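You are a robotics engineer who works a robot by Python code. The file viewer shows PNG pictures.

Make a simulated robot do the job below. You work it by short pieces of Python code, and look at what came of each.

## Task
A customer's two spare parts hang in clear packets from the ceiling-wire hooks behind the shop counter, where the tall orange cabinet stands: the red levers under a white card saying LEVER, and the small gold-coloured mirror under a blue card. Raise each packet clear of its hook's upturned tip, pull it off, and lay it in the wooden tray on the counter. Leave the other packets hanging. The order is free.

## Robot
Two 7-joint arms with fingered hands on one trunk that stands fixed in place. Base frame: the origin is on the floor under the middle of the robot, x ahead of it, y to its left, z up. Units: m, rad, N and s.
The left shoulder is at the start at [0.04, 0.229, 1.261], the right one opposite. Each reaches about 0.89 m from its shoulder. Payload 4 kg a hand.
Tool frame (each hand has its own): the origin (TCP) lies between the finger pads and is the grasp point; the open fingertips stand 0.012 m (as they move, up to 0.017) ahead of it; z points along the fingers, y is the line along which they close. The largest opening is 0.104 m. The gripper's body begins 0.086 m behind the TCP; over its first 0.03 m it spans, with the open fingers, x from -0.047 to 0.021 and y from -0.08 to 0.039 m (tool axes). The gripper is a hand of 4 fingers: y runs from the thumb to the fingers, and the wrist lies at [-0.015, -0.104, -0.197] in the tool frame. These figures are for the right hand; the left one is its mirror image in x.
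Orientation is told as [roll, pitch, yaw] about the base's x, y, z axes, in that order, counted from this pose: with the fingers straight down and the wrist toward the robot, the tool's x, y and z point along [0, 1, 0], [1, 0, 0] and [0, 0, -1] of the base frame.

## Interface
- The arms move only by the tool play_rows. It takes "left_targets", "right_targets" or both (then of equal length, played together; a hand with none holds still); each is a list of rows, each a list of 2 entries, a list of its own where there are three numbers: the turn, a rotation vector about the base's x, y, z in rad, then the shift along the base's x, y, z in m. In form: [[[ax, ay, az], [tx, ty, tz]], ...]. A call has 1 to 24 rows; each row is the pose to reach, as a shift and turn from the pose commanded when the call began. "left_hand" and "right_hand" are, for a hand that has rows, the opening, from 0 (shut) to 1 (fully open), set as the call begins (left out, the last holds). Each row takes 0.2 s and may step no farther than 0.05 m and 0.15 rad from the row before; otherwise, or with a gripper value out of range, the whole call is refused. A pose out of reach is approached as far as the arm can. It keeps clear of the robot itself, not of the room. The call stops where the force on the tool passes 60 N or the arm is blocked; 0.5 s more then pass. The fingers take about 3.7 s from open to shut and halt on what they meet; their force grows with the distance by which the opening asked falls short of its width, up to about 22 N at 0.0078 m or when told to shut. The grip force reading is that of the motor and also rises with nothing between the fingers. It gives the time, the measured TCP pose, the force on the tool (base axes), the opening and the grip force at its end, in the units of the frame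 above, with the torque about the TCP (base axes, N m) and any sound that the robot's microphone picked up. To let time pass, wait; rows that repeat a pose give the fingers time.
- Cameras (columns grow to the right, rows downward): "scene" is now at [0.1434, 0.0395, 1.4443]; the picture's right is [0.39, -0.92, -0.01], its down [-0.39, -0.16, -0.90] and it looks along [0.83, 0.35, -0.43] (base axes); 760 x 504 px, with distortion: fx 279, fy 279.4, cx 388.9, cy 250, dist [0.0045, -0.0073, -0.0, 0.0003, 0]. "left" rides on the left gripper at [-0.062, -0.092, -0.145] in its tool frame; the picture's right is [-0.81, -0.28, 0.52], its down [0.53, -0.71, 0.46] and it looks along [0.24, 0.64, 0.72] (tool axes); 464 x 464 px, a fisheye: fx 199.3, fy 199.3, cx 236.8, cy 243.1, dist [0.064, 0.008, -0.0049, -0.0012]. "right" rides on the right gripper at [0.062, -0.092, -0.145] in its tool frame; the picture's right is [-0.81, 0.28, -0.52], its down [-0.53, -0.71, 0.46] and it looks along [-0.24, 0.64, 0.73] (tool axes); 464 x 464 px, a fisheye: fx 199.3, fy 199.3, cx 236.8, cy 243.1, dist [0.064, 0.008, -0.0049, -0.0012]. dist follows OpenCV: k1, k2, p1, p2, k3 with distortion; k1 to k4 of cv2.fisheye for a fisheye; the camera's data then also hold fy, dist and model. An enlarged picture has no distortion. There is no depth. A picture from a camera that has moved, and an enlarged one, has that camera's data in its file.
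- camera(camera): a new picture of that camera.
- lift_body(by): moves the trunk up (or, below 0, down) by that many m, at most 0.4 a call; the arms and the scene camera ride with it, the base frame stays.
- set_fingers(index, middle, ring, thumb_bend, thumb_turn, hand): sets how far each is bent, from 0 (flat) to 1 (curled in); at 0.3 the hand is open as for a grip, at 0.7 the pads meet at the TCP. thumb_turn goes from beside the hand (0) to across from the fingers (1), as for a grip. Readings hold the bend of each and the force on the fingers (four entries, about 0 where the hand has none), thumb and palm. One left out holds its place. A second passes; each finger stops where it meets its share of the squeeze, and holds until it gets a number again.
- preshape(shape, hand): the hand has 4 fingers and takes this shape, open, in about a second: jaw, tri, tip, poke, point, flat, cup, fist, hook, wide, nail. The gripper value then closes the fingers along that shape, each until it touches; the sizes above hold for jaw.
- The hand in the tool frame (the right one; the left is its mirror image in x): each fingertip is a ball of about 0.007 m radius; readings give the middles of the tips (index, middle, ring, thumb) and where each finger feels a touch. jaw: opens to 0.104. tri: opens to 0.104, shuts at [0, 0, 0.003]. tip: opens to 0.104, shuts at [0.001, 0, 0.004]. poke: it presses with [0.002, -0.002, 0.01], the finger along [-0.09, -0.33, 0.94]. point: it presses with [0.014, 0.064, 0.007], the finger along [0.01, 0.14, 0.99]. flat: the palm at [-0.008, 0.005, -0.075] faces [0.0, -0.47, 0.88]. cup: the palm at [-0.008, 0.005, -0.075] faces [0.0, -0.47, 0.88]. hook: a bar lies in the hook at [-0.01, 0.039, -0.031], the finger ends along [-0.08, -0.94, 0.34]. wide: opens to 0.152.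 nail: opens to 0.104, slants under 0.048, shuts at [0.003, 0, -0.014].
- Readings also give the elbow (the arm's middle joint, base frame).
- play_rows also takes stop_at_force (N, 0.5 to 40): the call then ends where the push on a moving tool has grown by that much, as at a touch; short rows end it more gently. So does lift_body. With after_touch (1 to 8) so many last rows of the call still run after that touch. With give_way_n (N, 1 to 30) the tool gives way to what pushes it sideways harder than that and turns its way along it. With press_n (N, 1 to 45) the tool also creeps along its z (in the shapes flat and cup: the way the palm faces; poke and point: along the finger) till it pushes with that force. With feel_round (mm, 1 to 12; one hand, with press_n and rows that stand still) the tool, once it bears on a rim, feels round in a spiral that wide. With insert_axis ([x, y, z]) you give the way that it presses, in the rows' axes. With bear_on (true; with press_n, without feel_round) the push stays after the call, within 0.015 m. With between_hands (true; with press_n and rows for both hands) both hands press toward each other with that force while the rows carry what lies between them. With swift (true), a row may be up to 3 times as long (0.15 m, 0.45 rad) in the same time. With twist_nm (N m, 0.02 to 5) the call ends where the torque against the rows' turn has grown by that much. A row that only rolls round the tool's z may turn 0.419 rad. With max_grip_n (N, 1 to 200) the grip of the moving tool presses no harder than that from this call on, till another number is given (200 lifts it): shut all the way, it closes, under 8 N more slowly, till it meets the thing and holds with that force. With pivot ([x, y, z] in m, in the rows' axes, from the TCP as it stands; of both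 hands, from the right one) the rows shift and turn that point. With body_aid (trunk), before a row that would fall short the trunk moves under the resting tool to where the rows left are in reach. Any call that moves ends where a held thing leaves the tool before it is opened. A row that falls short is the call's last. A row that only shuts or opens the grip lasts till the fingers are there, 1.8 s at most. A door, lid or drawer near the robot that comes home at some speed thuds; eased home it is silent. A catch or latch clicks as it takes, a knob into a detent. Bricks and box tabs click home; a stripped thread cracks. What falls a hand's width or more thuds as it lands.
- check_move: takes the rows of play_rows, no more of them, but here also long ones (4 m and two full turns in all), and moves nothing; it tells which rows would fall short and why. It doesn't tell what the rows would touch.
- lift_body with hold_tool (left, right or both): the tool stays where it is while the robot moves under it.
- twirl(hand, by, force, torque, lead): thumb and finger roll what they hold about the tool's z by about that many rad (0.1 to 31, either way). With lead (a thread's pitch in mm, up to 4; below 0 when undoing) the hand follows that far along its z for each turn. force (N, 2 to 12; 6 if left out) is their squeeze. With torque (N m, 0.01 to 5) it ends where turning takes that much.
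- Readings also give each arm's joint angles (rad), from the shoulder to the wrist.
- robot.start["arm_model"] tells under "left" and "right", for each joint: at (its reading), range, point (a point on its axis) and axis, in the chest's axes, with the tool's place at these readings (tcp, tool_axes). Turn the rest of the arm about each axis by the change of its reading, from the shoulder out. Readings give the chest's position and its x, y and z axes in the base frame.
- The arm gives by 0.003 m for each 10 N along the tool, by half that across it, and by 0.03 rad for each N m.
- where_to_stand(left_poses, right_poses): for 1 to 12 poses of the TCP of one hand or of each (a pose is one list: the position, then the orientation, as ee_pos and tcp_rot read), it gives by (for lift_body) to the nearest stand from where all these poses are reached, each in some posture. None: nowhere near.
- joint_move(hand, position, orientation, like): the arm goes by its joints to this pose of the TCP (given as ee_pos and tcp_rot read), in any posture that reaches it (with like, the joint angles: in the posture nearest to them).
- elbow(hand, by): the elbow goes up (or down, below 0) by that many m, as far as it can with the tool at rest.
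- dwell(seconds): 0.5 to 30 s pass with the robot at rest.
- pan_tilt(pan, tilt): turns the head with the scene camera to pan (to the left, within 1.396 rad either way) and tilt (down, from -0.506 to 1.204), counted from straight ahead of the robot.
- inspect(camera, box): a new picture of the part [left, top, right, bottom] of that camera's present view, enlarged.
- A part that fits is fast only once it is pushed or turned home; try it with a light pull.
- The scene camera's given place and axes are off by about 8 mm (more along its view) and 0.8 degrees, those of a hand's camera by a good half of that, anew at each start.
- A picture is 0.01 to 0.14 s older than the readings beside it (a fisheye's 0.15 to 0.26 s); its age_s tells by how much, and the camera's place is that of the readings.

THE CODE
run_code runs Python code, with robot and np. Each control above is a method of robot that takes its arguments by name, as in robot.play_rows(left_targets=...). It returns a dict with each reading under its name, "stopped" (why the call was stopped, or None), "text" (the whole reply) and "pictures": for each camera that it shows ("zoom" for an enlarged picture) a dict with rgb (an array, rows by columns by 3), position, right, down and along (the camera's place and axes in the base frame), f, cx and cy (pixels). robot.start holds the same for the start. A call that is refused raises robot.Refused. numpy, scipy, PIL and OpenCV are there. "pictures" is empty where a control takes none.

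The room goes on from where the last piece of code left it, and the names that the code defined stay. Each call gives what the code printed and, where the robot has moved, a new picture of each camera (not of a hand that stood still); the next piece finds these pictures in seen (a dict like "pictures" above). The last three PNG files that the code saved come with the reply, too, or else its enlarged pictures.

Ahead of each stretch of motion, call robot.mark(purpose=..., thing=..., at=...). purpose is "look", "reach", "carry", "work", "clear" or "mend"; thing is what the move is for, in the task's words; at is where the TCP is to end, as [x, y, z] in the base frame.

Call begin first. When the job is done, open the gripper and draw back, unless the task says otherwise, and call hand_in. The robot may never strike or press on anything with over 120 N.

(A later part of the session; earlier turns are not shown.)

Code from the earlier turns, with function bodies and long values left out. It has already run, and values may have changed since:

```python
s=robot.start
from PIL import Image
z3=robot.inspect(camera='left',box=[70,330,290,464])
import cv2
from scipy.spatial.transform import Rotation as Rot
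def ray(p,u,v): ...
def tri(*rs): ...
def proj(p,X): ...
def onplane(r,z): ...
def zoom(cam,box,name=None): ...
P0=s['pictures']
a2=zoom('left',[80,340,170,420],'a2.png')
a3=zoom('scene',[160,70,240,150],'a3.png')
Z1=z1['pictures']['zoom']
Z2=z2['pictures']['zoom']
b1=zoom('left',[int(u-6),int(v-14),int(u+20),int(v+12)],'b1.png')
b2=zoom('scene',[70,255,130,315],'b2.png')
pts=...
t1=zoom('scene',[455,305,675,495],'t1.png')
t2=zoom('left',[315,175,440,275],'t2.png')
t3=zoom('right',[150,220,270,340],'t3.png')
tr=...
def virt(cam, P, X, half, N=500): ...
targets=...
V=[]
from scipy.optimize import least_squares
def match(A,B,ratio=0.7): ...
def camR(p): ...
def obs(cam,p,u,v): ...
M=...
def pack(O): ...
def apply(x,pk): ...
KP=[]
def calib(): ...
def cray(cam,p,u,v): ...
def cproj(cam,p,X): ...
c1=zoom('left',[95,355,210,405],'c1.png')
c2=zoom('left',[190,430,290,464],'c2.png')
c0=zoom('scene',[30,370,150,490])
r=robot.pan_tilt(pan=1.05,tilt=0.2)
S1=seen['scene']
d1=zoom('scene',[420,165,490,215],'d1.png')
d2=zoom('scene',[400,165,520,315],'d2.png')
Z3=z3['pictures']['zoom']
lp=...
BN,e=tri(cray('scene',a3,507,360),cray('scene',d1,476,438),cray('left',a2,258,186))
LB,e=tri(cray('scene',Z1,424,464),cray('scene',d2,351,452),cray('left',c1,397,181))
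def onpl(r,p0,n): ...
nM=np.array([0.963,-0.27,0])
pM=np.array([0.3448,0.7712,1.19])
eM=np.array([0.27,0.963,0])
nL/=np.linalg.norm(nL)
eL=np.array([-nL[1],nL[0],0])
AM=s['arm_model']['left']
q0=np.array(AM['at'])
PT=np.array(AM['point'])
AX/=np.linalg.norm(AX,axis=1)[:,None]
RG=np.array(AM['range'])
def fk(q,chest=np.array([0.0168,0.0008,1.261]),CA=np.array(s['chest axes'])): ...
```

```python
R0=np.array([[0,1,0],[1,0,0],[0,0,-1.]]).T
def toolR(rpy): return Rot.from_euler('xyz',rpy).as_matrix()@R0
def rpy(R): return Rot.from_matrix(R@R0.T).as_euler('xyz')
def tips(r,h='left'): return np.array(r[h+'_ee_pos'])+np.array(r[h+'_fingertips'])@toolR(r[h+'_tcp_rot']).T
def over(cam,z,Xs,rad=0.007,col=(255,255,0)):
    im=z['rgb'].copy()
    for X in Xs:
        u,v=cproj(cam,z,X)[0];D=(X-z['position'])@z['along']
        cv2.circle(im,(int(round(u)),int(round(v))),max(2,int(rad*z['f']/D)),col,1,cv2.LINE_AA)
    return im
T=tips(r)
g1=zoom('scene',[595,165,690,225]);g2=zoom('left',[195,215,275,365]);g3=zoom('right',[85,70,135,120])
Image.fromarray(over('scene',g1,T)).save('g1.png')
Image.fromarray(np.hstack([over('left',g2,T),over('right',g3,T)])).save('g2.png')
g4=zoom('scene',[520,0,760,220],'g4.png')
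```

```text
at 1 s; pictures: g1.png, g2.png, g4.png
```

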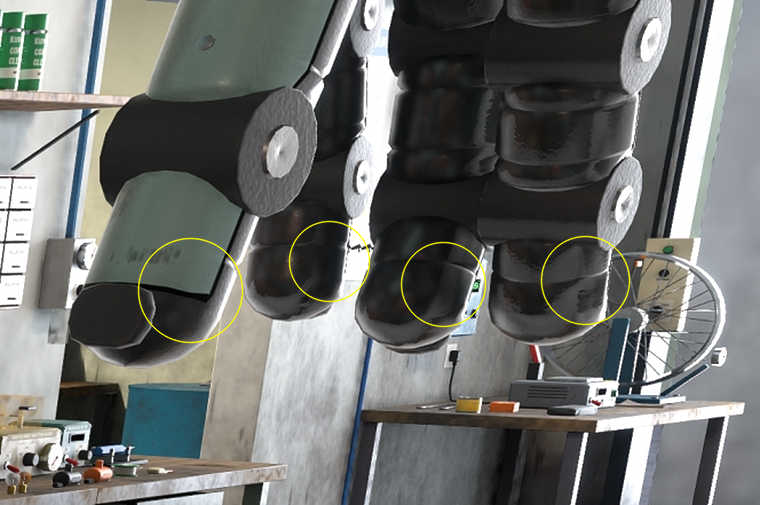

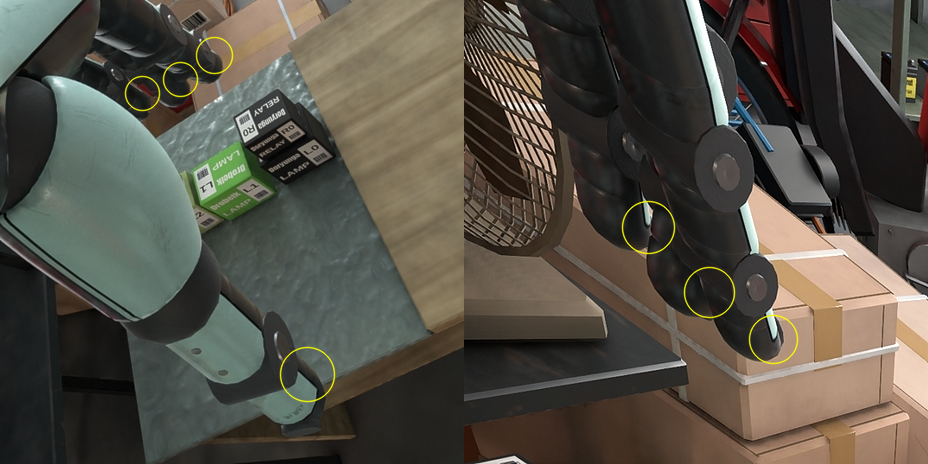

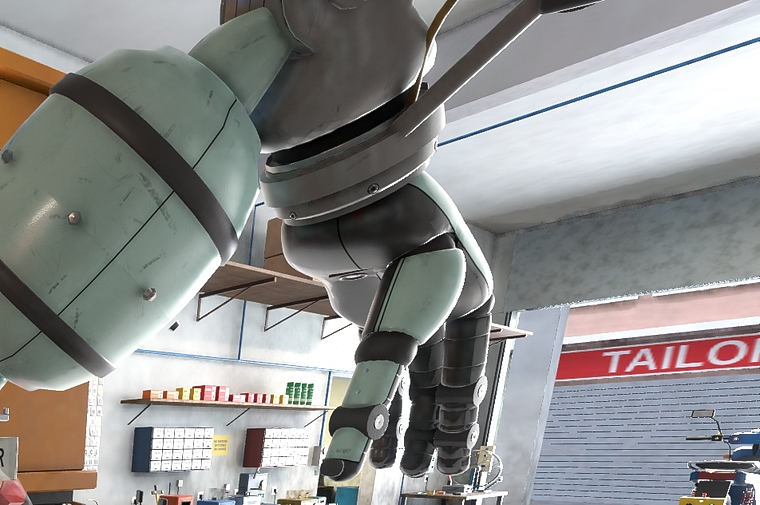

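```python
for X,uv in zip(T,[(550,293),(410,303),(298,277),(165,310)]): KP.append((obs('scene',g1,*uv),X,0.002))
for X,uv in zip(T,[(206,60),(172,87),(134,97)]): KP.append((obs('left',g2,*uv),X,0.003))
for X,uv in zip(T,[(757-464,331),(694-464,289),(631-464,223)]): KP.append((obs('right',g3,*uv),X,0.003))
def addm(a,A,b,B,n=20,tol=0.04):
    k=[]
    for pa,pb in match(A,B):
        ra,rb=cray(a,A,*pa),cray(b,B,*pb)
        nn=np.cross(rb[0]-ra[0],ra[1]);nn/=np.linalg.norm(nn)
        if abs(nn@rb[1])<tol:k.append((obs(a,A,*pa),obs(b,B,*pb),1.))
    np.random.shuffle(k);M.extend(k[:n]);return len(k)
for i in (1,2,3,7):
    X,h=targets[i];v=virt('scene',S1,np.array(X,float),h)
    print([addm('scene',v,c,V[i][c],10,0.015) for c in('scene','left','right')])
CX=calib()
for k,(a,b) in pts.items(): print(k,tri(cray('scene',b2,*a),cray('left',b1,*b)))
for k,(a,b,c) in tr.items():
    print(k,tri(*([cray('scene',t1,*a),cray('left',t2,*b)]+([cray('right',t3,*c)] if c else []))))
print('BN',tri(cray('scene',a3,507,360),cray('scene',d1,476,438),cray('left',a2,258,186)))
for k,(a,b) in lp.items(): print(k,tri(cray('scene',a3,*a),cray('scene',d1,*b)))
print('tray floor FL',tri(cray('scene',t1,242,63),cray('right',t3,219,65)))
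print('tray floor FR',tri(cray('scene',t1,594,228),cray('left',t2,259,162)))
print('tray base NL',tri(cray('scene',t1,123,186),cray('left',t2,64,344),cray('right',t3,57,165)))
```

```text
[380, 46, 78]
[380, 16, 60]
[376, 120, 118]
[331, 102, 36]

med err 0.008561130578770485 0.0003874266107213565
[[ 0.0036 -0.0048 -0.0066  0.0114 -0.0108 -0.0017]
 [ 0.0018 -0.0037 -0.0021  0.0008  0.0043  0.0017]
 [-0.0001  0.002   0.0043 -0.0008  0.0081  0.0003]]
[[0.001  0.0012 0.0007 0.0017 0.002  0.0007]
 [0.0011 0.001  0.0012 0.0016 0.0019 0.0012]
 [0.001  0.0011 0.0009 0.002  0.0014 0.0012]]
corner (array([0.3234, 0.7653, 1.1922]), [0.0, 0.0])
end (array([0.366 , 0.752 , 1.1918]), [0.0003, 0.0003])
tiptop (array([0.3657, 0.7544, 1.1997]), [0.0, 0.0])
loopnear (array([0.3443, 0.746 , 1.1971]), [0.0002, 0.0002])
loopfar (array([0.352 , 0.7744, 1.1978]), [0.0, 0.0])
cardTN (array([0.334 , 0.7077, 1.1726]), [0.0001, 0.0001])
cardBN (array([0.3344, 0.7084, 1.1371]), [0.0001, 0.0001])
legnear (array([0.3451, 0.7475, 1.1728]), [0.0002, 0.0002])
FL (array([ 0.9652, -0.0382,  0.8746]), [0.0005, 0.0007, 0.0006])
NL (array([0.7196, 0.0589, 0.8755]), [0.001, 0.0021, 0.0025])
NR (array([ 0.5877, -0.2742,  0.8766]), [0.0006, 0.0006])
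FR (array([ 0.8355, -0.3715,  0.876 ]), [0.0, 0.0])
BN (array([0.4748, 0.4685, 1.4471]), [0.0, 0.0003, 0.0002])
TN (array([0.4758, 0.4693, 1.4824]), [0.0001, 0.0001])
BN (array([0.4739, 0.467 , 1.447 ]), [0.0001, 0.0001])
TF (array([0.5007, 0.5755, 1.4822]), [0.0003, 0.0003])
BF (array([0.5009, 0.5757, 1.4466]), [0.0001, 0.0001])
tiptop (array([0.5072, 0.5188, 1.5094]), [0.0, 0.0])
endlow (array([0.5041, 0.5114, 1.4975]), [0.0003, 0.0003])
legN (array([0.4822, 0.5063, 1.4822]), [0.0, 0.0])
legF (array([0.4873, 0.5299, 1.4821]), [0.0002, 0.0002])
loopN (array([0.4876, 0.5123, 1.5086]), [0.0001, 0.0001])
tray floor FL (array([ 0.9579, -0.0489,  0.8389]), [0.0002, 0.0002])
tray floor FR (array([ 0.825 , -0.3519,  0.8475]), [0.0031, 0.0031])
tray base NL (array([0.7173, 0.0573, 0.8325]), [0.0004, 0.0004, 0.0008])
at 1 s; pictures: 055_zoom.png, 056_zoom.png, 057_zoom.png
```

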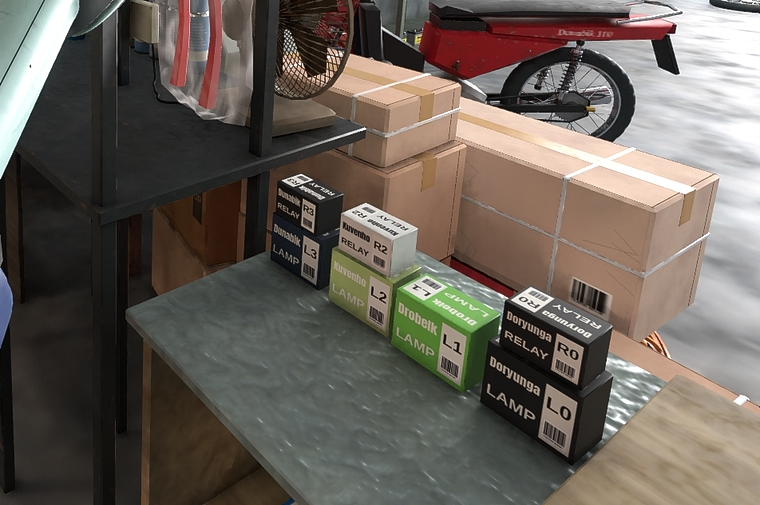

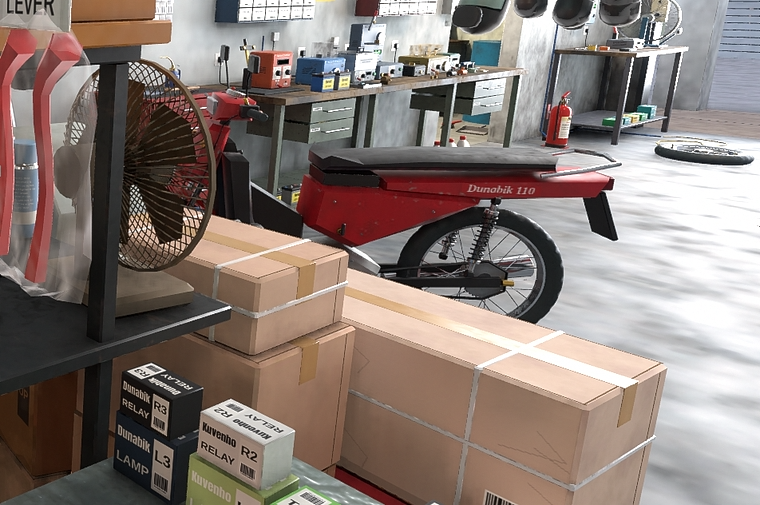

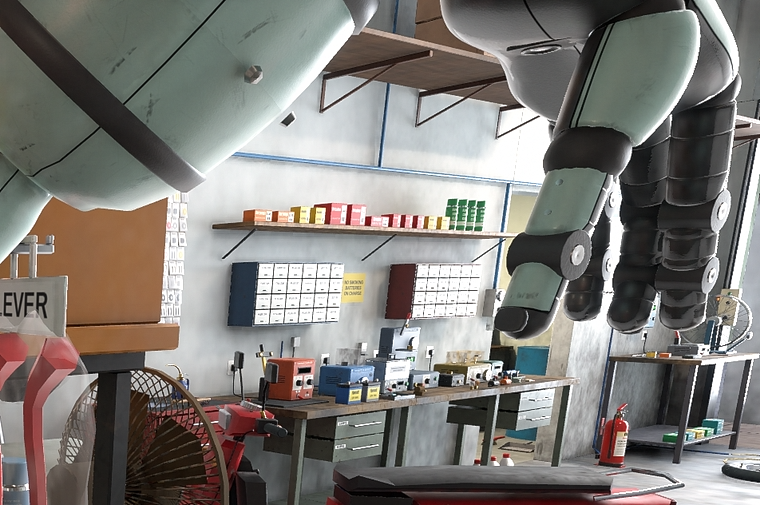

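```python
print('stand corner',tri(cray('scene',P0['scene'],209,300),cray('scene',S1,403,345)))
print('stand corner2',tri(cray('scene',P0['scene'],327,233),cray('scene',S1,520,306)))
print('boxes',tri(cray('scene',P0['scene'],404,278),cray('scene',S1,632,398)))
TOFF=np.array([-0.0017,0.0205,0.007])
def FK(q,cz=1.261):
    p,R,P=fk(q,np.array([0.0168,0.0008,cz]));return p+R@TOFF,R,P
def ik(p,R,qs,cz=1.261,w=0.002):
    def f(q):
        pp,RR,_=FK(q,cz)
        return np.concatenate([pp-p,0.3*Rot.from_matrix(RR@R.T).as_rotvec(),w*(q-qs)])
    rr=least_squares(f,np.clip(qs,RG[:,0]+.021,RG[:,1]-.021),bounds=(RG[:,0]+.02,RG[:,1]-.02),max_nfev=40)
    return rr.x,np.linalg.norm(rr.fun[:6])
def sideR(e,B=True,pitch=0):
    z=np.array([e[0],e[1],0.]);z/=np.linalg.norm(z);n=np.array([z[1],-z[0],0]);y=-n if B else n
    z=z*np.cos(pitch)-np.array([0,0,1])*np.sin(pitch)
    return np.stack([np.cross(y,z),y,z],1)
eL=np.array([.235,.972,0]);nL=np.array([.972,-.235,0]);cL=np.array([.4878,.522,0])
eM=np.array([.26,.9656,0]);nM=np.array([.9656,-.26,0]);cM=np.array([.348,.760,0])
UP=np.array([0,0,1.])
gL=cL-0.02*eL+1.375*UP;gM=cM-0.015*eM+1.10*UP
TC=np.mean([[0.9652,-0.0382,0],[0.7196,0.0589,0],[0.5877,-0.2742,0],[0.8355,-0.3715,0]],0);tyaw=-0.3745
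ur=np.array([np.cos(tyaw),np.sin(tyaw),0]);ut=np.array([-np.sin(tyaw),np.cos(tyaw),0])
def sols(p,R,cz=1.261,n=14):
    out=[];rng=np.random.default_rng(0)
    for i in range(n):
        q,e=ik(p,R,rng.uniform(RG[:,0],RG[:,1])*0.8,cz,0.0005)
        if e<0.002: out.append(q)
    for q in sorted(out,key=lambda q:q[5]): print('  ',q.round(2),FK(q,cz)[2][3].round(2))
import time;t0=time.time()
print('lever A');sols(gL,sideR(eL,False))
print('lever B');sols(gL,sideR(eL,True))
print('mirror B');sols(gM,sideR(eM,True))
Rp=toolR([0,-0.75,tyaw]);print(Rp)
print('place');sols(TC+0.07*ur+0.91*UP,Rp,1.1)
print(time.time()-t0)
for rad in(0.04,0.06,0.08,0.1):
  for tl in(0.6,0.8,1.0):
    print(rad,tl,robot.where_to_stand(left_poses=[list(map(float,TC+rad*ur+0.07*ut+0.91*UP))+[0,-tl,tyaw]])['text'])
```

```text
stand corner (array([0.64  , 0.9473, 0.8867]), [0.0015, 0.0015])
stand corner2 (array([1.3972, 0.9783, 0.8718]), [0.0056, 0.0056])
boxes (array([0.9515, 0.3315, 0.9497]), [0.0015, 0.0015])
lever A
   [ 0.82  0.86 -0.06  2.32 -0.02 -1.77 -0.98] [0.23 0.49 1.13]
   [ 0.85  0.42  0.16  2.32 -0.26 -1.7  -1.45] [0.29 0.38 1.08]
   [ 0.98 -0.02  0.39  2.32 -0.45 -1.52 -1.92] [0.34 0.23 1.09]
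   [ 0.06  2.29  0.06  2.32  0.54 -1.32  0.39] [0.06 0.49 1.49]
   [ 1.19 -0.38  0.66  2.32 -0.54 -1.31 -2.31] [0.35 0.12 1.16]
   [ 0.06  2.55 -0.08  2.32  0.56 -1.18  0.64] [0.05 0.43 1.55]
   [ 2.86 -0.36  2.51  2.32  0.15 -0.73  1.91] [0.15 0.13 1.57]
   [ 0.06  2.55 -0.08  2.32 -2.58  1.18 -2.51] [0.05 0.43 1.55]
   [-0.56  1.77  0.95  2.32 -2.76  1.61  2.98] [0.1  0.56 1.33]
   [-0.56  1.77  0.95  2.32 -2.76  1.61  2.98] [0.1  0.56 1.33]
   [-0.56  1.77  0.95  2.32 -2.76  1.61  2.98] [0.1  0.56 1.33]
lever B
   [ 1.07  0.29 -0.22  1.48 -1.61 -1.99  2.12] [0.34 0.32 1.13]
   [ 1.06  0.23 -0.14  1.48 -1.67 -1.92  2.12] [0.35 0.3  1.12]
   [ 1.12 -0.24  0.43  1.48 -2.19 -1.44  2.3 ] [0.36 0.16 1.14]
   [ 2.3  -0.38  2.48  1.48  2.28 -1.38 -2.74] [0.3  0.12 1.46]
   [ 1.2  -0.36  0.62  1.49  0.78  1.32 -0.74] [0.35 0.13 1.16]
   [ 1.1  -0.18  0.35  1.49  1.02  1.49 -0.88] [0.36 0.18 1.13]
   [ 1.08 -0.14  0.3   1.49  1.07  1.54 -0.9 ] [0.36 0.19 1.13]
mirror B
   [ 0.14  0.77  0.13  1.61 -0.89 -1.87  2.87] [0.1  0.47 1.02]
   [ 0.51  0.1   0.81  1.61 -1.65 -1.09  2.64] [0.22 0.29 0.97]
   [ 1.46 -0.09  1.98  1.61  2.5  -0.55 -2.28] [0.38 0.23 1.21]
   [ 1.29 -0.14  1.77  1.61 -0.15  0.47  0.49] [0.37 0.21 1.16]
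   [ 1.01 -0.15  1.43  1.61  0.66  0.55 -0.12] [0.33 0.21 1.08]
   [-1.04  2.4  -0.16  1.61 -1.97  1.63  1.17] [0.27 0.47 1.36]
   [ 0.14  0.77  0.13  1.61  2.25  1.87 -0.27] [0.1  0.47 1.02]
[[ 0.3658  0.681   0.6344]
 [ 0.9307 -0.2677 -0.2493]
 [-0.      0.6816 -0.7317]]
place
1.5829102993011475
0.04 0.6 by: None
0.04 0.8 by: None
0.04 1.0 by: None
0.06 0.6 by: None
0.06 0.8 by: None
0.06 1.0 by: None
0.08 0.6 by: None
0.08 0.8 by: None
0.08 1.0 by: None
0.1 0.6 by: None
0.1 0.8 by: None
0.1 1.0 by: None
at 1 s; pictures: scene
```

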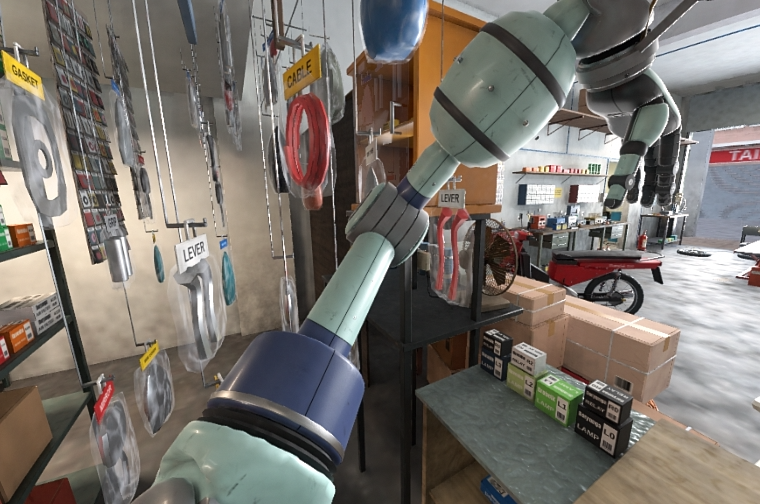

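```python
def wts(p,o,h='left'):
    return robot.where_to_stand(**{h+'_poses':[list(map(float,p))+list(map(float,o))]})['text'].replace('by: ','')
for t in(-0.03,0.04,0.11):
  for tl in(0.5,0.8,1.1):
    print('t',t,'tilt',tl,[(rad,wts(TC+rad*ur+t*ut+0.91*UP,[0,-tl,tyaw])) for rad in(-0.09,-0.06,-0.03,0,0.02,0.04)])
for t in(-0.03,0.04,0.11):
  for tl in(0.5,0.8,1.1):
    best=[]
    for cz in(1.261,1.16,1.06,0.96):
        q=np.array([1.2,-0.3,0,0.5,0,0,0.]);last=None
        for rad in np.arange(-0.09,0.1,0.01):
            q,e=ik(TC+rad*ur+t*ut+0.91*UP,toolR([0,-tl,tyaw]),q,cz)
            if e<0.002:last=round(rad,2)
        best.append(last)
    print(t,tl,best)
```

```text
t -0.03 tilt 0.5 [(-0.09, '-0.2'), (-0.06, '-0.2'), (-0.03, '-0.2'), (0, 'None'), (0.02, 'None'), (0.04, 'None')]
t -0.03 tilt 0.8 [(-0.09, '-0.3'), (-0.06, '-0.3'), (-0.03, '-0.3'), (0, '-0.3'), (0.02, 'None'), (0.04, 'None')]
t -0.03 tilt 1.1 [(-0.09, '-0.3'), (-0.06, '-0.3'), (-0.03, '-0.3'), (0, '-0.3'), (0.02, 'None'), (0.04, 'None')]
t 0.04 tilt 0.5 [(-0.09, '-0.2'), (-0.06, '-0.2'), (-0.03, '-0.2'), (0, 'None'), (0.02, 'None'), (0.04, 'None')]
t 0.04 tilt 0.8 [(-0.09, '-0.2'), (-0.06, '-0.3'), (-0.03, '-0.3'), (0, '-0.3'), (0.02, 'None'), (0.04, 'None')]
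t 0.04 tilt 1.1 [(-0.09, '-0.3'), (-0.06, '-0.3'), (-0.03, '-0.3'), (0, '-0.3'), (0.02, '-0.3'), (0.04, 'None')]
t 0.11 tilt 0.5 [(-0.09, '-0.2'), (-0.06, '-0.2'), (-0.03, '-0.2'), (0, 'None'), (0.02, 'None'), (0.04, 'None')]
t 0.11 tilt 0.8 [(-0.09, '-0.2'), (-0.06, '-0.3'), (-0.03, '-0.3'), (0, '-0.3'), (0.02, 'None'), (0.04, 'None')]
t 0.11 tilt 1.1 [(-0.09, '-0.3'), (-0.06, '-0.3'), (-0.03, '-0.3'), (0, '-0.3'), (0.02, '-0.3'), (0.04, 'None')]
-0.03 0.5 [np.float64(-0.01), np.float64(0.02), np.float64(0.03), np.float64(0.03)]
-0.03 0.8 [np.float64(-0.01), np.float64(0.03), np.float64(0.05), np.float64(0.06)]
-0.03 1.1 [np.float64(-0.05), np.float64(-0.0), np.float64(0.04), np.float64(0.06)]
0.04 0.5 [np.float64(-0.0), np.float64(0.03), np.float64(0.04), np.float64(0.04)]
0.04 0.8 [np.float64(-0.01), np.float64(0.03), np.float64(0.06), np.float64(0.07)]
0.04 1.1 [np.float64(-0.04), np.float64(0.01), np.float64(0.05), np.float64(0.07)]
0.11 0.5 [np.float64(-0.0), np.float64(0.03), np.float64(0.04), np.float64(0.04)]
0.11 0.8 [np.float64(-0.01), np.float64(0.03), np.float64(0.06), np.float64(0.06)]
0.11 1.1 [np.float64(-0.04), np.float64(0.01), np.float64(0.05), np.float64(0.07)]
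at 1 s; pictures: scene
```

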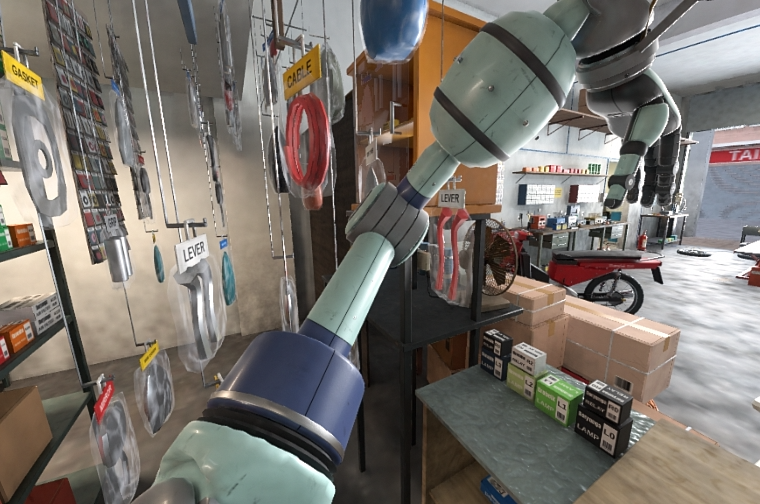

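```python
from scipy.spatial.transform import Slerp
qS=np.array(r['left_joint angles']);pS=np.array(r['left_ee_pos']);RS=toolR(r['left_tcp_rot'])
def rows(p0,R0_,poses):
    return [[list(map(float,Rot.from_matrix(R@R0_.T).as_rotvec())),list(map(float,p-p0))] for p,R in poses]
def bez(ctrl,u):
    c=[np.array(x,float) for x in ctrl]
    while len(c)>1:c=[(1-u)*a+u*b for a,b in zip(c[:-1],c[1:])]
    return c[0]
def slerp(Ra,Rb,u): return Rot.from_rotvec(u*Rot.from_matrix(Rb@Ra.T).as_rotvec()).as_matrix()@Ra
gL=cL-0.028*eL+1.36*UP
for B in(False,True):
    Rg=sideR(eL,B);pre=gL-0.085*eL
    poses=[(bez([pS,pre],u),slerp(RS,Rg,u)) for u in np.linspace(0,1,18)[1:]]+[(pre+(gL-pre)*u,Rg) for u in(.33,.66,1)]
    c=robot.check_move(left_targets=rows(pS,RS,poses));print(B,{k:v for k,v in c.items() if k!='pictures'})
for B,like in((False,[0.85,0.2,0.3,2.4,-0.3,-1.6,-1.7]),(True,[1.1,-0.25,0.35,1.49,1.02,1.49,-0.88]),(True,[1.12,-0.24,0.43,1.48,-2.19,-1.44,2.3])):
    Rg=sideR(eL,B);q,e=ik(pre,Rg,np.array(like));print(B,q.round(2),e)
    for u in np.linspace(0,1,7):
        p,R,P=FK(qS+(q-qS)*u);print('   tcp',p.round(2),'elb',P[3].round(2),'wr',P[5].round(2),'z',R[:,2].round(2))
h1=zoom('scene',[240,20,350,230],'h1.png')
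```

```text
False {'stopped': None, 'text': 'every row is in reach\nleft fingertips at the last pose, as now bent (base frame): [[0.536, 0.484, 1.354], [0.537, 0.485, 1.371], [0.537, 0.481, 1.388], [0.422, 0.511, 1.36]]', 'every row is in reach': '', 'left fingertips at the last pose, as now bent (base frame)': [[0.536, 0.484, 1.354], [0.537, 0.485, 1.371], [0.537, 0.481, 1.388], [0.422, 0.511, 1.36]]}
True {'stopped': None, 'text': 'left hand would fall short: row 11, 12, 13, 14, 15, 16, 17, 18, 19, 20 (row 11: joint 3, 6, 7 at its end (1 is at the shoulder); short by 0.004 m and 0.052 rad; another posture of the arm reaches the last pose; with body_aid the robot looks for a place from which the rows are in reach)\nleft fingertips at the last pose, as now bent (base frame): [[0.423, 0.511, 1.366], [0.422, 0.513, 1.349], [0.42, 0.509, 1.332], [0.537, 0.483, 1.36]]', 'left hand would fall short': 'row 11, 12, 13, 14, 15, 16, 17, 18, 19, 20 (row 11: joint 3, 6, 7 at its end (1 is at the shoulder); short by 0.004 m and 0.052 rad; another posture of the arm reaches the last pose; with body_aid the robot looks for a place from which the rows are in reach)', 'left fingertips at the last pose, as now bent (base frame)': [[0.423, 0.511, 1.366], [0.422, 0.513, 1.349], [0.42, 0.509, 1.332], [0.537, 0.483, 1.36]]}
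False [ 0.86  0.07  0.02  2.47 -0.63 -1.74 -1.65] 1.3212802625219928e-05
   tcp [0.52 0.23 1.47] elb [0.27 0.42 1.44] wr [0.39 0.25 1.67] z [ 0.01  0.   -1.  ]
   tcp [0.56 0.19 1.44] elb [0.31 0.4  1.39] wr [0.39 0.19 1.62] z [ 0.27  0.32 -0.91]
   tcp [0.58 0.16 1.44] elb [0.35 0.37 1.34] wr [0.38 0.15 1.57] z [ 0.56  0.47 -0.68]
   tcp [0.59 0.16 1.46] elb [0.37 0.34 1.27] wr [0.36 0.15 1.53] z [ 0.74  0.54 -0.4 ]
   tcp [0.57 0.21 1.46] elb [0.37 0.31 1.2 ] wr [0.34 0.17 1.48] z [ 0.75  0.65 -0.16]
   tcp [0.54 0.3  1.43] elb [0.35 0.28 1.13] wr [0.32 0.21 1.43] z [ 0.57  0.82 -0.02]
   tcp [0.46 0.41 1.36] elb [0.32 0.26 1.06] wr [0.29 0.24 1.38] z [ 0.24  0.97 -0.  ]
True [ 1.   -0.35  0.25  1.6   0.89  1.57 -0.9 ] 4.314698713494975e-06
   tcp [0.52 0.23 1.47] elb [0.27 0.42 1.44] wr [0.39 0.25 1.67] z [ 0.01  0.   -1.  ]
   tcp [0.57 0.05 1.53] elb [0.32 0.37 1.4 ] wr [0.41 0.19 1.64] z [ 0.4  -0.31 -0.86]
   tcp [ 0.54 -0.06  1.64] elb [0.36 0.32 1.36] wr [0.42 0.15 1.61] z [ 0.55 -0.74 -0.4 ]
   tcp [ 0.49 -0.02  1.75] elb [0.38 0.27 1.3 ] wr [0.44 0.14 1.58] z [ 0.49 -0.82  0.31]
   tcp [0.48 0.15 1.77] elb [0.38 0.22 1.23] wr [0.48 0.15 1.53] z [ 0.46 -0.29  0.84]
   tcp [0.5  0.34 1.62] elb [0.37 0.17 1.17] wr [0.51 0.17 1.45] z [0.46 0.52 0.72]
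   tcp [0.46 0.41 1.36] elb [0.33 0.12 1.11] wr [0.53 0.18 1.34] z [0.23 0.97 0.  ]
True [ 1.01 -0.38  0.29  1.6  -2.28 -1.55  2.26] 5.722538878442675e-06
   tcp [0.52 0.23 1.47] elb [0.27 0.42 1.44] wr [0.39 0.25 1.67] z [ 0.01  0.   -1.  ]
   tcp [0.61 0.2  1.51] elb [0.32 0.37 1.41] wr [0.41 0.18 1.65] z [ 0.43 -0.04 -0.9 ]
   tcp [0.65 0.2  1.57] elb [0.36 0.32 1.36] wr [0.42 0.15 1.62] z [ 0.77 -0.1  -0.63]
   tcp [0.65 0.25 1.58] elb [0.38 0.27 1.3 ] wr [0.44 0.14 1.58] z [ 0.96  0.02 -0.29]
   tcp [0.62 0.34 1.54] elb [0.38 0.21 1.23] wr [0.47 0.15 1.53] z [ 0.93  0.35 -0.08]
   tcp [0.55 0.4  1.44] elb [0.37 0.16 1.17] wr [0.51 0.17 1.45] z [ 0.66  0.75 -0.06]
   tcp [0.46 0.41 1.36] elb [0.33 0.11 1.11] wr [0.53 0.18 1.34] z [0.23 0.97 0.  ]
at 1 s; pictures: scene, h1.png
```

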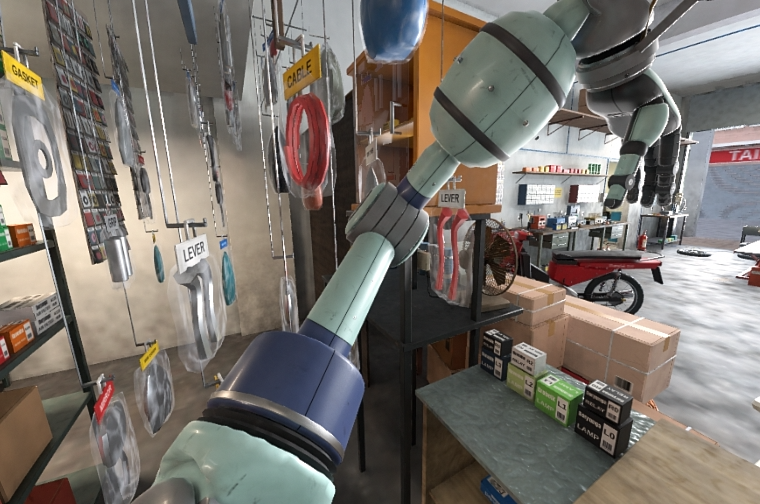

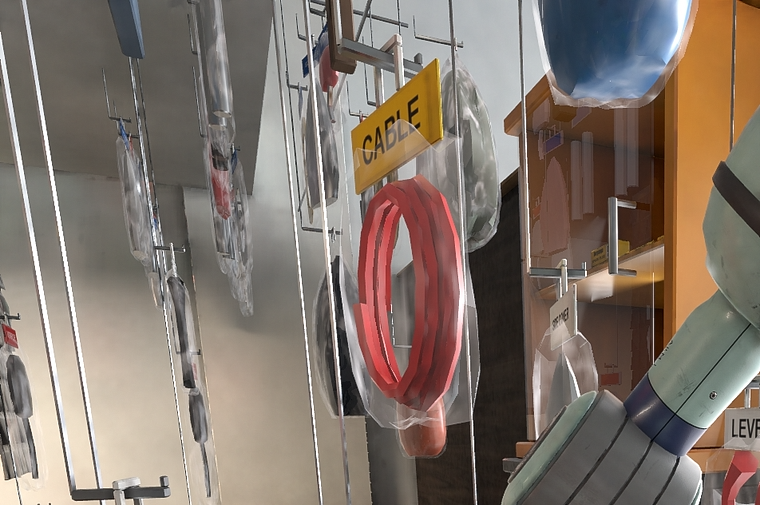

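```python
HP=np.array([[-0.006,0.066,0.008],[0.03,0.068,0.005],[0,-0.066,0.008],[0.04,0.074,-0.04],[-0.02,0.074,-0.04],[-0.062,-0.092,-0.145],[0,-0.08,-0.086]])
RL=sideR(eL,True);gL=cL-0.028*eL+1.365*UP
def dpack(X,c,e,n,z0,z1,hw=0.068,ht=0.022):
    d=np.atleast_2d(X)-c
    return np.linalg.norm(np.stack([np.maximum(abs(d@e)-hw,0),np.maximum(abs(d@n)-ht,0),np.maximum(np.maximum(z0-d[:,2],d[:,2]-z1),0)],1),axis=1).min()
for back in(0.11,0.13):
  for like in([1.0,-0.15,0.15,1.6,-2.05,-1.7,2.2],):
    pre=gL-back*eL
    q,e=ik(pre,RL,np.array(like));print(q.round(2),e)
    for u in np.linspace(0,1,13):
        p,R,P=FK(qS+(q-qS)*u);H=p+HP@R.T
        dl=np.linalg.norm(np.cross(p-pS,(pre-pS)/np.linalg.norm(pre-pS)))
        print('   tcp',p.round(2),'elb',P[3].round(2),'wr',P[5].round(2),'cam',H[5].round(2),'clear',round(dpack(H,cL,eL,nL,1.25,1.51),3),round(dl,2))
print(rpy(RL))
```

```text
[ 0.98 -0.24  0.05  1.61 -2.16 -1.73  2.12] 2.7437798064992693e-06
   tcp [0.52 0.23 1.47] elb [0.27 0.42 1.44] wr [0.39 0.25 1.67] cam [0.43 0.17 1.61] clear 0.206 0.0
   tcp [0.57 0.22 1.48] elb [0.29 0.4  1.42] wr [0.41 0.21 1.65] cam [0.46 0.14 1.6 ] clear 0.221 0.04
   tcp [0.61 0.22 1.49] elb [0.32 0.38 1.4 ] wr [0.42 0.19 1.64] cam [0.49 0.13 1.6 ] clear 0.233 0.08
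   tcp [0.64 0.21 1.51] elb [0.34 0.36 1.38] wr [0.43 0.17 1.62] cam [0.52 0.12 1.6 ] clear 0.236 0.1
   tcp [0.66 0.22 1.52] elb [0.36 0.33 1.35] wr [0.44 0.15 1.6 ] cam [0.53 0.11 1.61] clear 0.229 0.12
   tcp [0.66 0.23 1.53] elb [0.37 0.31 1.32] wr [0.45 0.14 1.58] cam [0.54 0.12 1.61] clear 0.208 0.14
   tcp [0.66 0.26 1.54] elb [0.38 0.29 1.29] wr [0.46 0.13 1.56] cam [0.55 0.13 1.61] clear 0.175 0.15
   tcp [0.65 0.29 1.53] elb [0.38 0.26 1.26] wr [0.47 0.13 1.53] cam [0.55 0.15 1.59] clear 0.134 0.15
   tcp [0.63 0.32 1.5 ] elb [0.38 0.24 1.22] wr [0.48 0.13 1.5 ] cam [0.55 0.18 1.57] clear 0.095 0.15
   tcp [0.6  0.36 1.47] elb [0.38 0.22 1.19] wr [0.5  0.14 1.47] cam [0.54 0.2  1.54] clear 0.061 0.13
   tcp [0.55 0.38 1.43] elb [0.37 0.19 1.16] wr [0.51 0.14 1.44] cam [0.53 0.22 1.51] clear 0.027 0.09
   tcp [0.51 0.39 1.4 ] elb [0.35 0.17 1.13] wr [0.52 0.15 1.4 ] cam [0.52 0.22 1.47] clear 0.031 0.05
   tcp [0.46 0.39 1.36] elb [0.33 0.15 1.1 ] wr [0.53 0.16 1.35] cam [0.51 0.23 1.43] clear 0.076 0.0
[ 0.97 -0.27  0.02  1.62 -2.19 -1.75  2.11] 3.511157942428187e-06
   tcp [0.52 0.23 1.47] elb [0.27 0.42 1.44] wr [0.39 0.25 1.67] cam [0.43 0.17 1.61] clear 0.206 0.0
   tcp [0.57 0.22 1.47] elb [0.29 0.4  1.42] wr [0.41 0.21 1.65] cam [0.46 0.14 1.6 ] clear 0.222 0.04
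   tcp [0.61 0.21 1.49] elb [0.32 0.38 1.4 ] wr [0.42 0.19 1.63] cam [0.49 0.12 1.6 ] clear 0.234 0.07
   tcp [0.64 0.21 1.51] elb [0.34 0.35 1.38] wr [0.43 0.16 1.61] cam [0.52 0.11 1.6 ] clear 0.239 0.1
   tcp [0.66 0.21 1.52] elb [0.36 0.33 1.35] wr [0.44 0.14 1.59] cam [0.53 0.11 1.6 ] clear 0.232 0.11
   tcp [0.66 0.23 1.53] elb [0.37 0.31 1.32] wr [0.45 0.13 1.57] cam [0.54 0.11 1.6 ] clear 0.213 0.13
   tcp [0.66 0.25 1.53] elb [0.38 0.28 1.29] wr [0.46 0.12 1.55] cam [0.55 0.12 1.6 ] clear 0.181 0.14
   tcp [0.65 0.28 1.52] elb [0.38 0.26 1.26] wr [0.47 0.12 1.53] cam [0.55 0.14 1.59] clear 0.142 0.14
   tcp [0.63 0.31 1.5 ] elb [0.38 0.23 1.22] wr [0.48 0.12 1.5 ] cam [0.54 0.16 1.57] clear 0.104 0.14
   tcp [0.59 0.34 1.47] elb [0.38 0.21 1.19] wr [0.49 0.12 1.47] cam [0.54 0.18 1.54] clear 0.075 0.12
   tcp [0.55 0.36 1.43] elb [0.37 0.19 1.16] wr [0.51 0.13 1.43] cam [0.53 0.2  1.51] clear 0.04 0.09
   tcp [0.5  0.37 1.39] elb [0.35 0.16 1.13] wr [0.52 0.13 1.39] cam [0.52 0.21 1.47] clear 0.05 0.05
   tcp [0.45 0.37 1.36] elb [0.33 0.14 1.1 ] wr [0.52 0.14 1.35] cam [0.51 0.21 1.43] clear 0.093 0.0
[-1.5708  0.      2.9044]
at 1 s; pictures: none, as the robot has not moved
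```

```python
L=lambda a:[float(x) for x in a]
def show(r):
    print(r['stopped'],'t',r['time'],'pos',r['left_ee_pos'],'rot',r['left_tcp_rot'],'F',r['left_contact_force'],'T',r['left_torque'],'open',r['left_opening'],'grip',r['left_gripper_force'],r['left_finger forces'])
    print('  q',r['left_joint angles'],'elbow',r['left_elbow'],'chest',r['chest position'],'tips',r['left_fingertips'])
    known=set(s.keys());print({k:v for k,v in r.items() if k not in known})
pre=gL-0.13*eL
robot.mark(purpose='reach',thing='packet of red levers',at=L(gL))
r=robot.joint_move(hand='left',position=L(pre),orientation=L(rpy(RL)),like=L(q))
show(r)
```

```text
Traceback (most recent call last):
  File "code17", line 9, in <module>
    r=robot.joint_move(hand='left',position=L(pre),orientation=L(rpy(RL)),like=L(q))
Refused: it found no way there; nothing moved
at 1 s; pictures: scene
```

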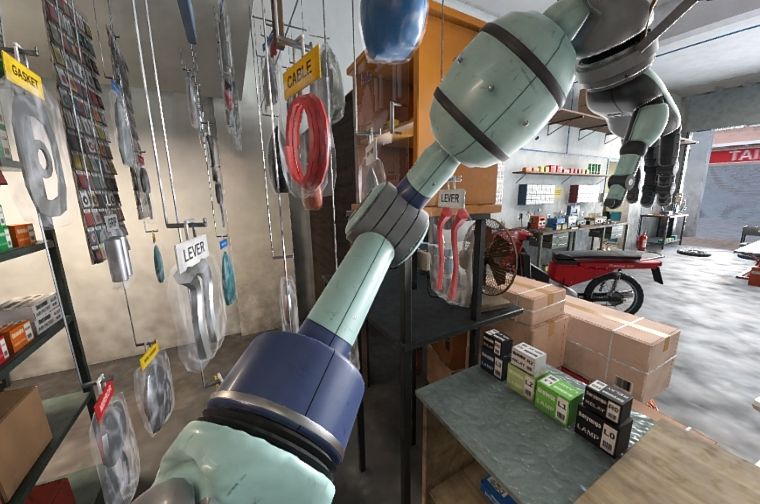

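```python
def sim(q,poses,cz=1.261,pr=True,step=1):
    out=[]
    for i,(p,R) in enumerate(poses):
        q,e=ik(p,R,q,cz);P=FK(q,cz)[2];out.append((q,e,P))
        if pr and (i%step==0 or i==len(poses)-1):print(i+1,q.round(2),'elb',P[3].round(2),'wr',P[5].round(2),'tcp',p.round(2),round(e,3))
    return out
poses=[(bez([pS,gL-0.085*eL],u),slerp(RS,RL,u)) for u in np.linspace(0,1,18)[1:]]
sim(qS,poses,step=2)
def rbez(Rs,u):
    c=list(Rs)
    while len(c)>1:c=[slerp(a,b,u) for a,b in zip(c[:-1],c[1:])]
    return c[0]
def resample(f,dp=0.045,da=0.135,nmin=1,ease=False):
    us=np.linspace(0,1,201);P=[f(u) for u in us]
    d=[0]+[max(np.linalg.norm(b[0]-a[0])/dp,Rot.from_matrix(b[1]@a[1].T).magnitude()/da) for a,b in zip(P[:-1],P[1:])]
    c=np.cumsum(d);n=max(nmin,int(np.ceil(c[-1])))
    w=np.ones(n)
    if ease: w=np.concatenate([[0.5],np.ones(max(n-1,0)),[0.6,0.25]])
    return [f(np.interp(x,c,us)) for x in np.cumsum(w)/w.sum()*c[-1]]
for nm,Rm in dict(a=toolR([0,-1.4,0]),b=sideR([1,0,0],True,0.0),c=FK(qS+(q-qS)*0.5)[1],d=toolR([-0.5,-1.6,0])).items():
  for pm in([0.68,0.27,1.45],[0.6,0.3,1.35]):
    poses=resample(lambda u:(bez([pS,pm,pre],u),rbez([RS,Rm,RL],u)),da=0.147)
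    print(nm,pm,len(poses),robot.check_move(left_targets=rows(pS,RS,poses[:24]))['text'].split('\n')[0])
```

```text
1 [ 2.18  0.74 -1.18  1.59  1.4  -1.9   0.9 ] elb [0.26 0.44 1.43] wr [0.37 0.24 1.65] tcp [0.52 0.24 1.46] 0.0
3 [ 2.16  0.85 -1.21  1.89  1.2  -1.9   1.23] elb [0.24 0.47 1.41] wr [0.32 0.23 1.59] tcp [0.51 0.26 1.45] 0.0
5 [ 2.15  0.9  -1.3   2.12  0.97 -1.99  1.56] elb [0.23 0.48 1.4 ] wr [0.3  0.2  1.53] tcp [0.5  0.28 1.44] 0.0
7 [ 2.48  0.87 -1.82  2.25  0.89 -1.99  2.04] elb [0.2  0.48 1.45] wr [0.3  0.18 1.48] tcp [0.5  0.31 1.42] 0.0
9 [ 2.75  0.63 -2.33  2.27  0.99 -1.99  2.63] elb [0.17 0.41 1.52] wr [0.32 0.15 1.42] tcp [0.49 0.33 1.41] 0.0
11 [ 2.79  0.41 -2.55  2.16  1.14 -1.99  2.98] elb [0.18 0.35 1.56] wr [0.36 0.15 1.4 ] tcp [0.48 0.35 1.4 ] 0.024
13 [ 2.75  0.4  -2.55  1.93  1.22 -1.99  2.98] elb [0.19 0.35 1.55] wr [0.42 0.16 1.45] tcp [0.48 0.37 1.39] 0.1
15 [ 2.61  0.4  -2.55  1.58  1.2  -1.99  2.98] elb [0.23 0.35 1.53] wr [0.5  0.2  1.48] tcp [0.47 0.39 1.38] 0.172
17 [ 1.78  0.04 -2.55  0.05  0.91 -1.99  2.98] elb [0.38 0.23 1.31] wr [0.69 0.25 1.38] tcp [0.46 0.41 1.36] 0.165
a [0.68, 0.27, 1.45] 22 every row is in reach
a [0.6, 0.3, 1.35] 22 every row is in reach
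b [0.68, 0.27, 1.45] 22 left hand would fall short: row 15, 16, 17, 18, 19, 20, 21, 22 (row 15: joint 6, 7 at its end (1 is at the shoulder); short by 0.013 m and 0.14 rad; another posture of the arm reaches the last pose; with body_aid the robot looks for a place from which the rows are in reach)
b [0.6, 0.3, 1.35] 22 left hand would fall short: row 14, 15, 16, 17, 18, 19, 20, 21, 22 (row 14: joint 6, 7 at its end (1 is at the shoulder); short by 0.007 m and 0.105 rad; another posture of the arm reaches the last pose; with body_aid the robot looks for a place from which the rows are in reach)
c [0.68, 0.27, 1.45] 21 left hand would fall short: row 15, 16, 17, 18, 19, 20, 21 (row 15: joint 6, 7 at its end (1 is at the shoulder); short by 0.018 m and 0.175 rad; another posture of the arm reaches the last pose; with body_aid the robot looks for a place from which the rows are in reach)
c [0.6, 0.3, 1.35] 21 left hand would fall short: row 14, 15, 16, 17, 18, 19, 20, 21 (row 14: joint 6, 7 at its end (1 is at the shoulder); short by 0.011 m and 0.175 rad; another posture of the arm reaches the last pose; with body_aid the robot looks for a place from which the rows are in reach)
d [0.68, 0.27, 1.45] 24 every row is in reach
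d [0.6, 0.3, 1.35] 24 every row is in reach
at 1 s; pictures: scene
```

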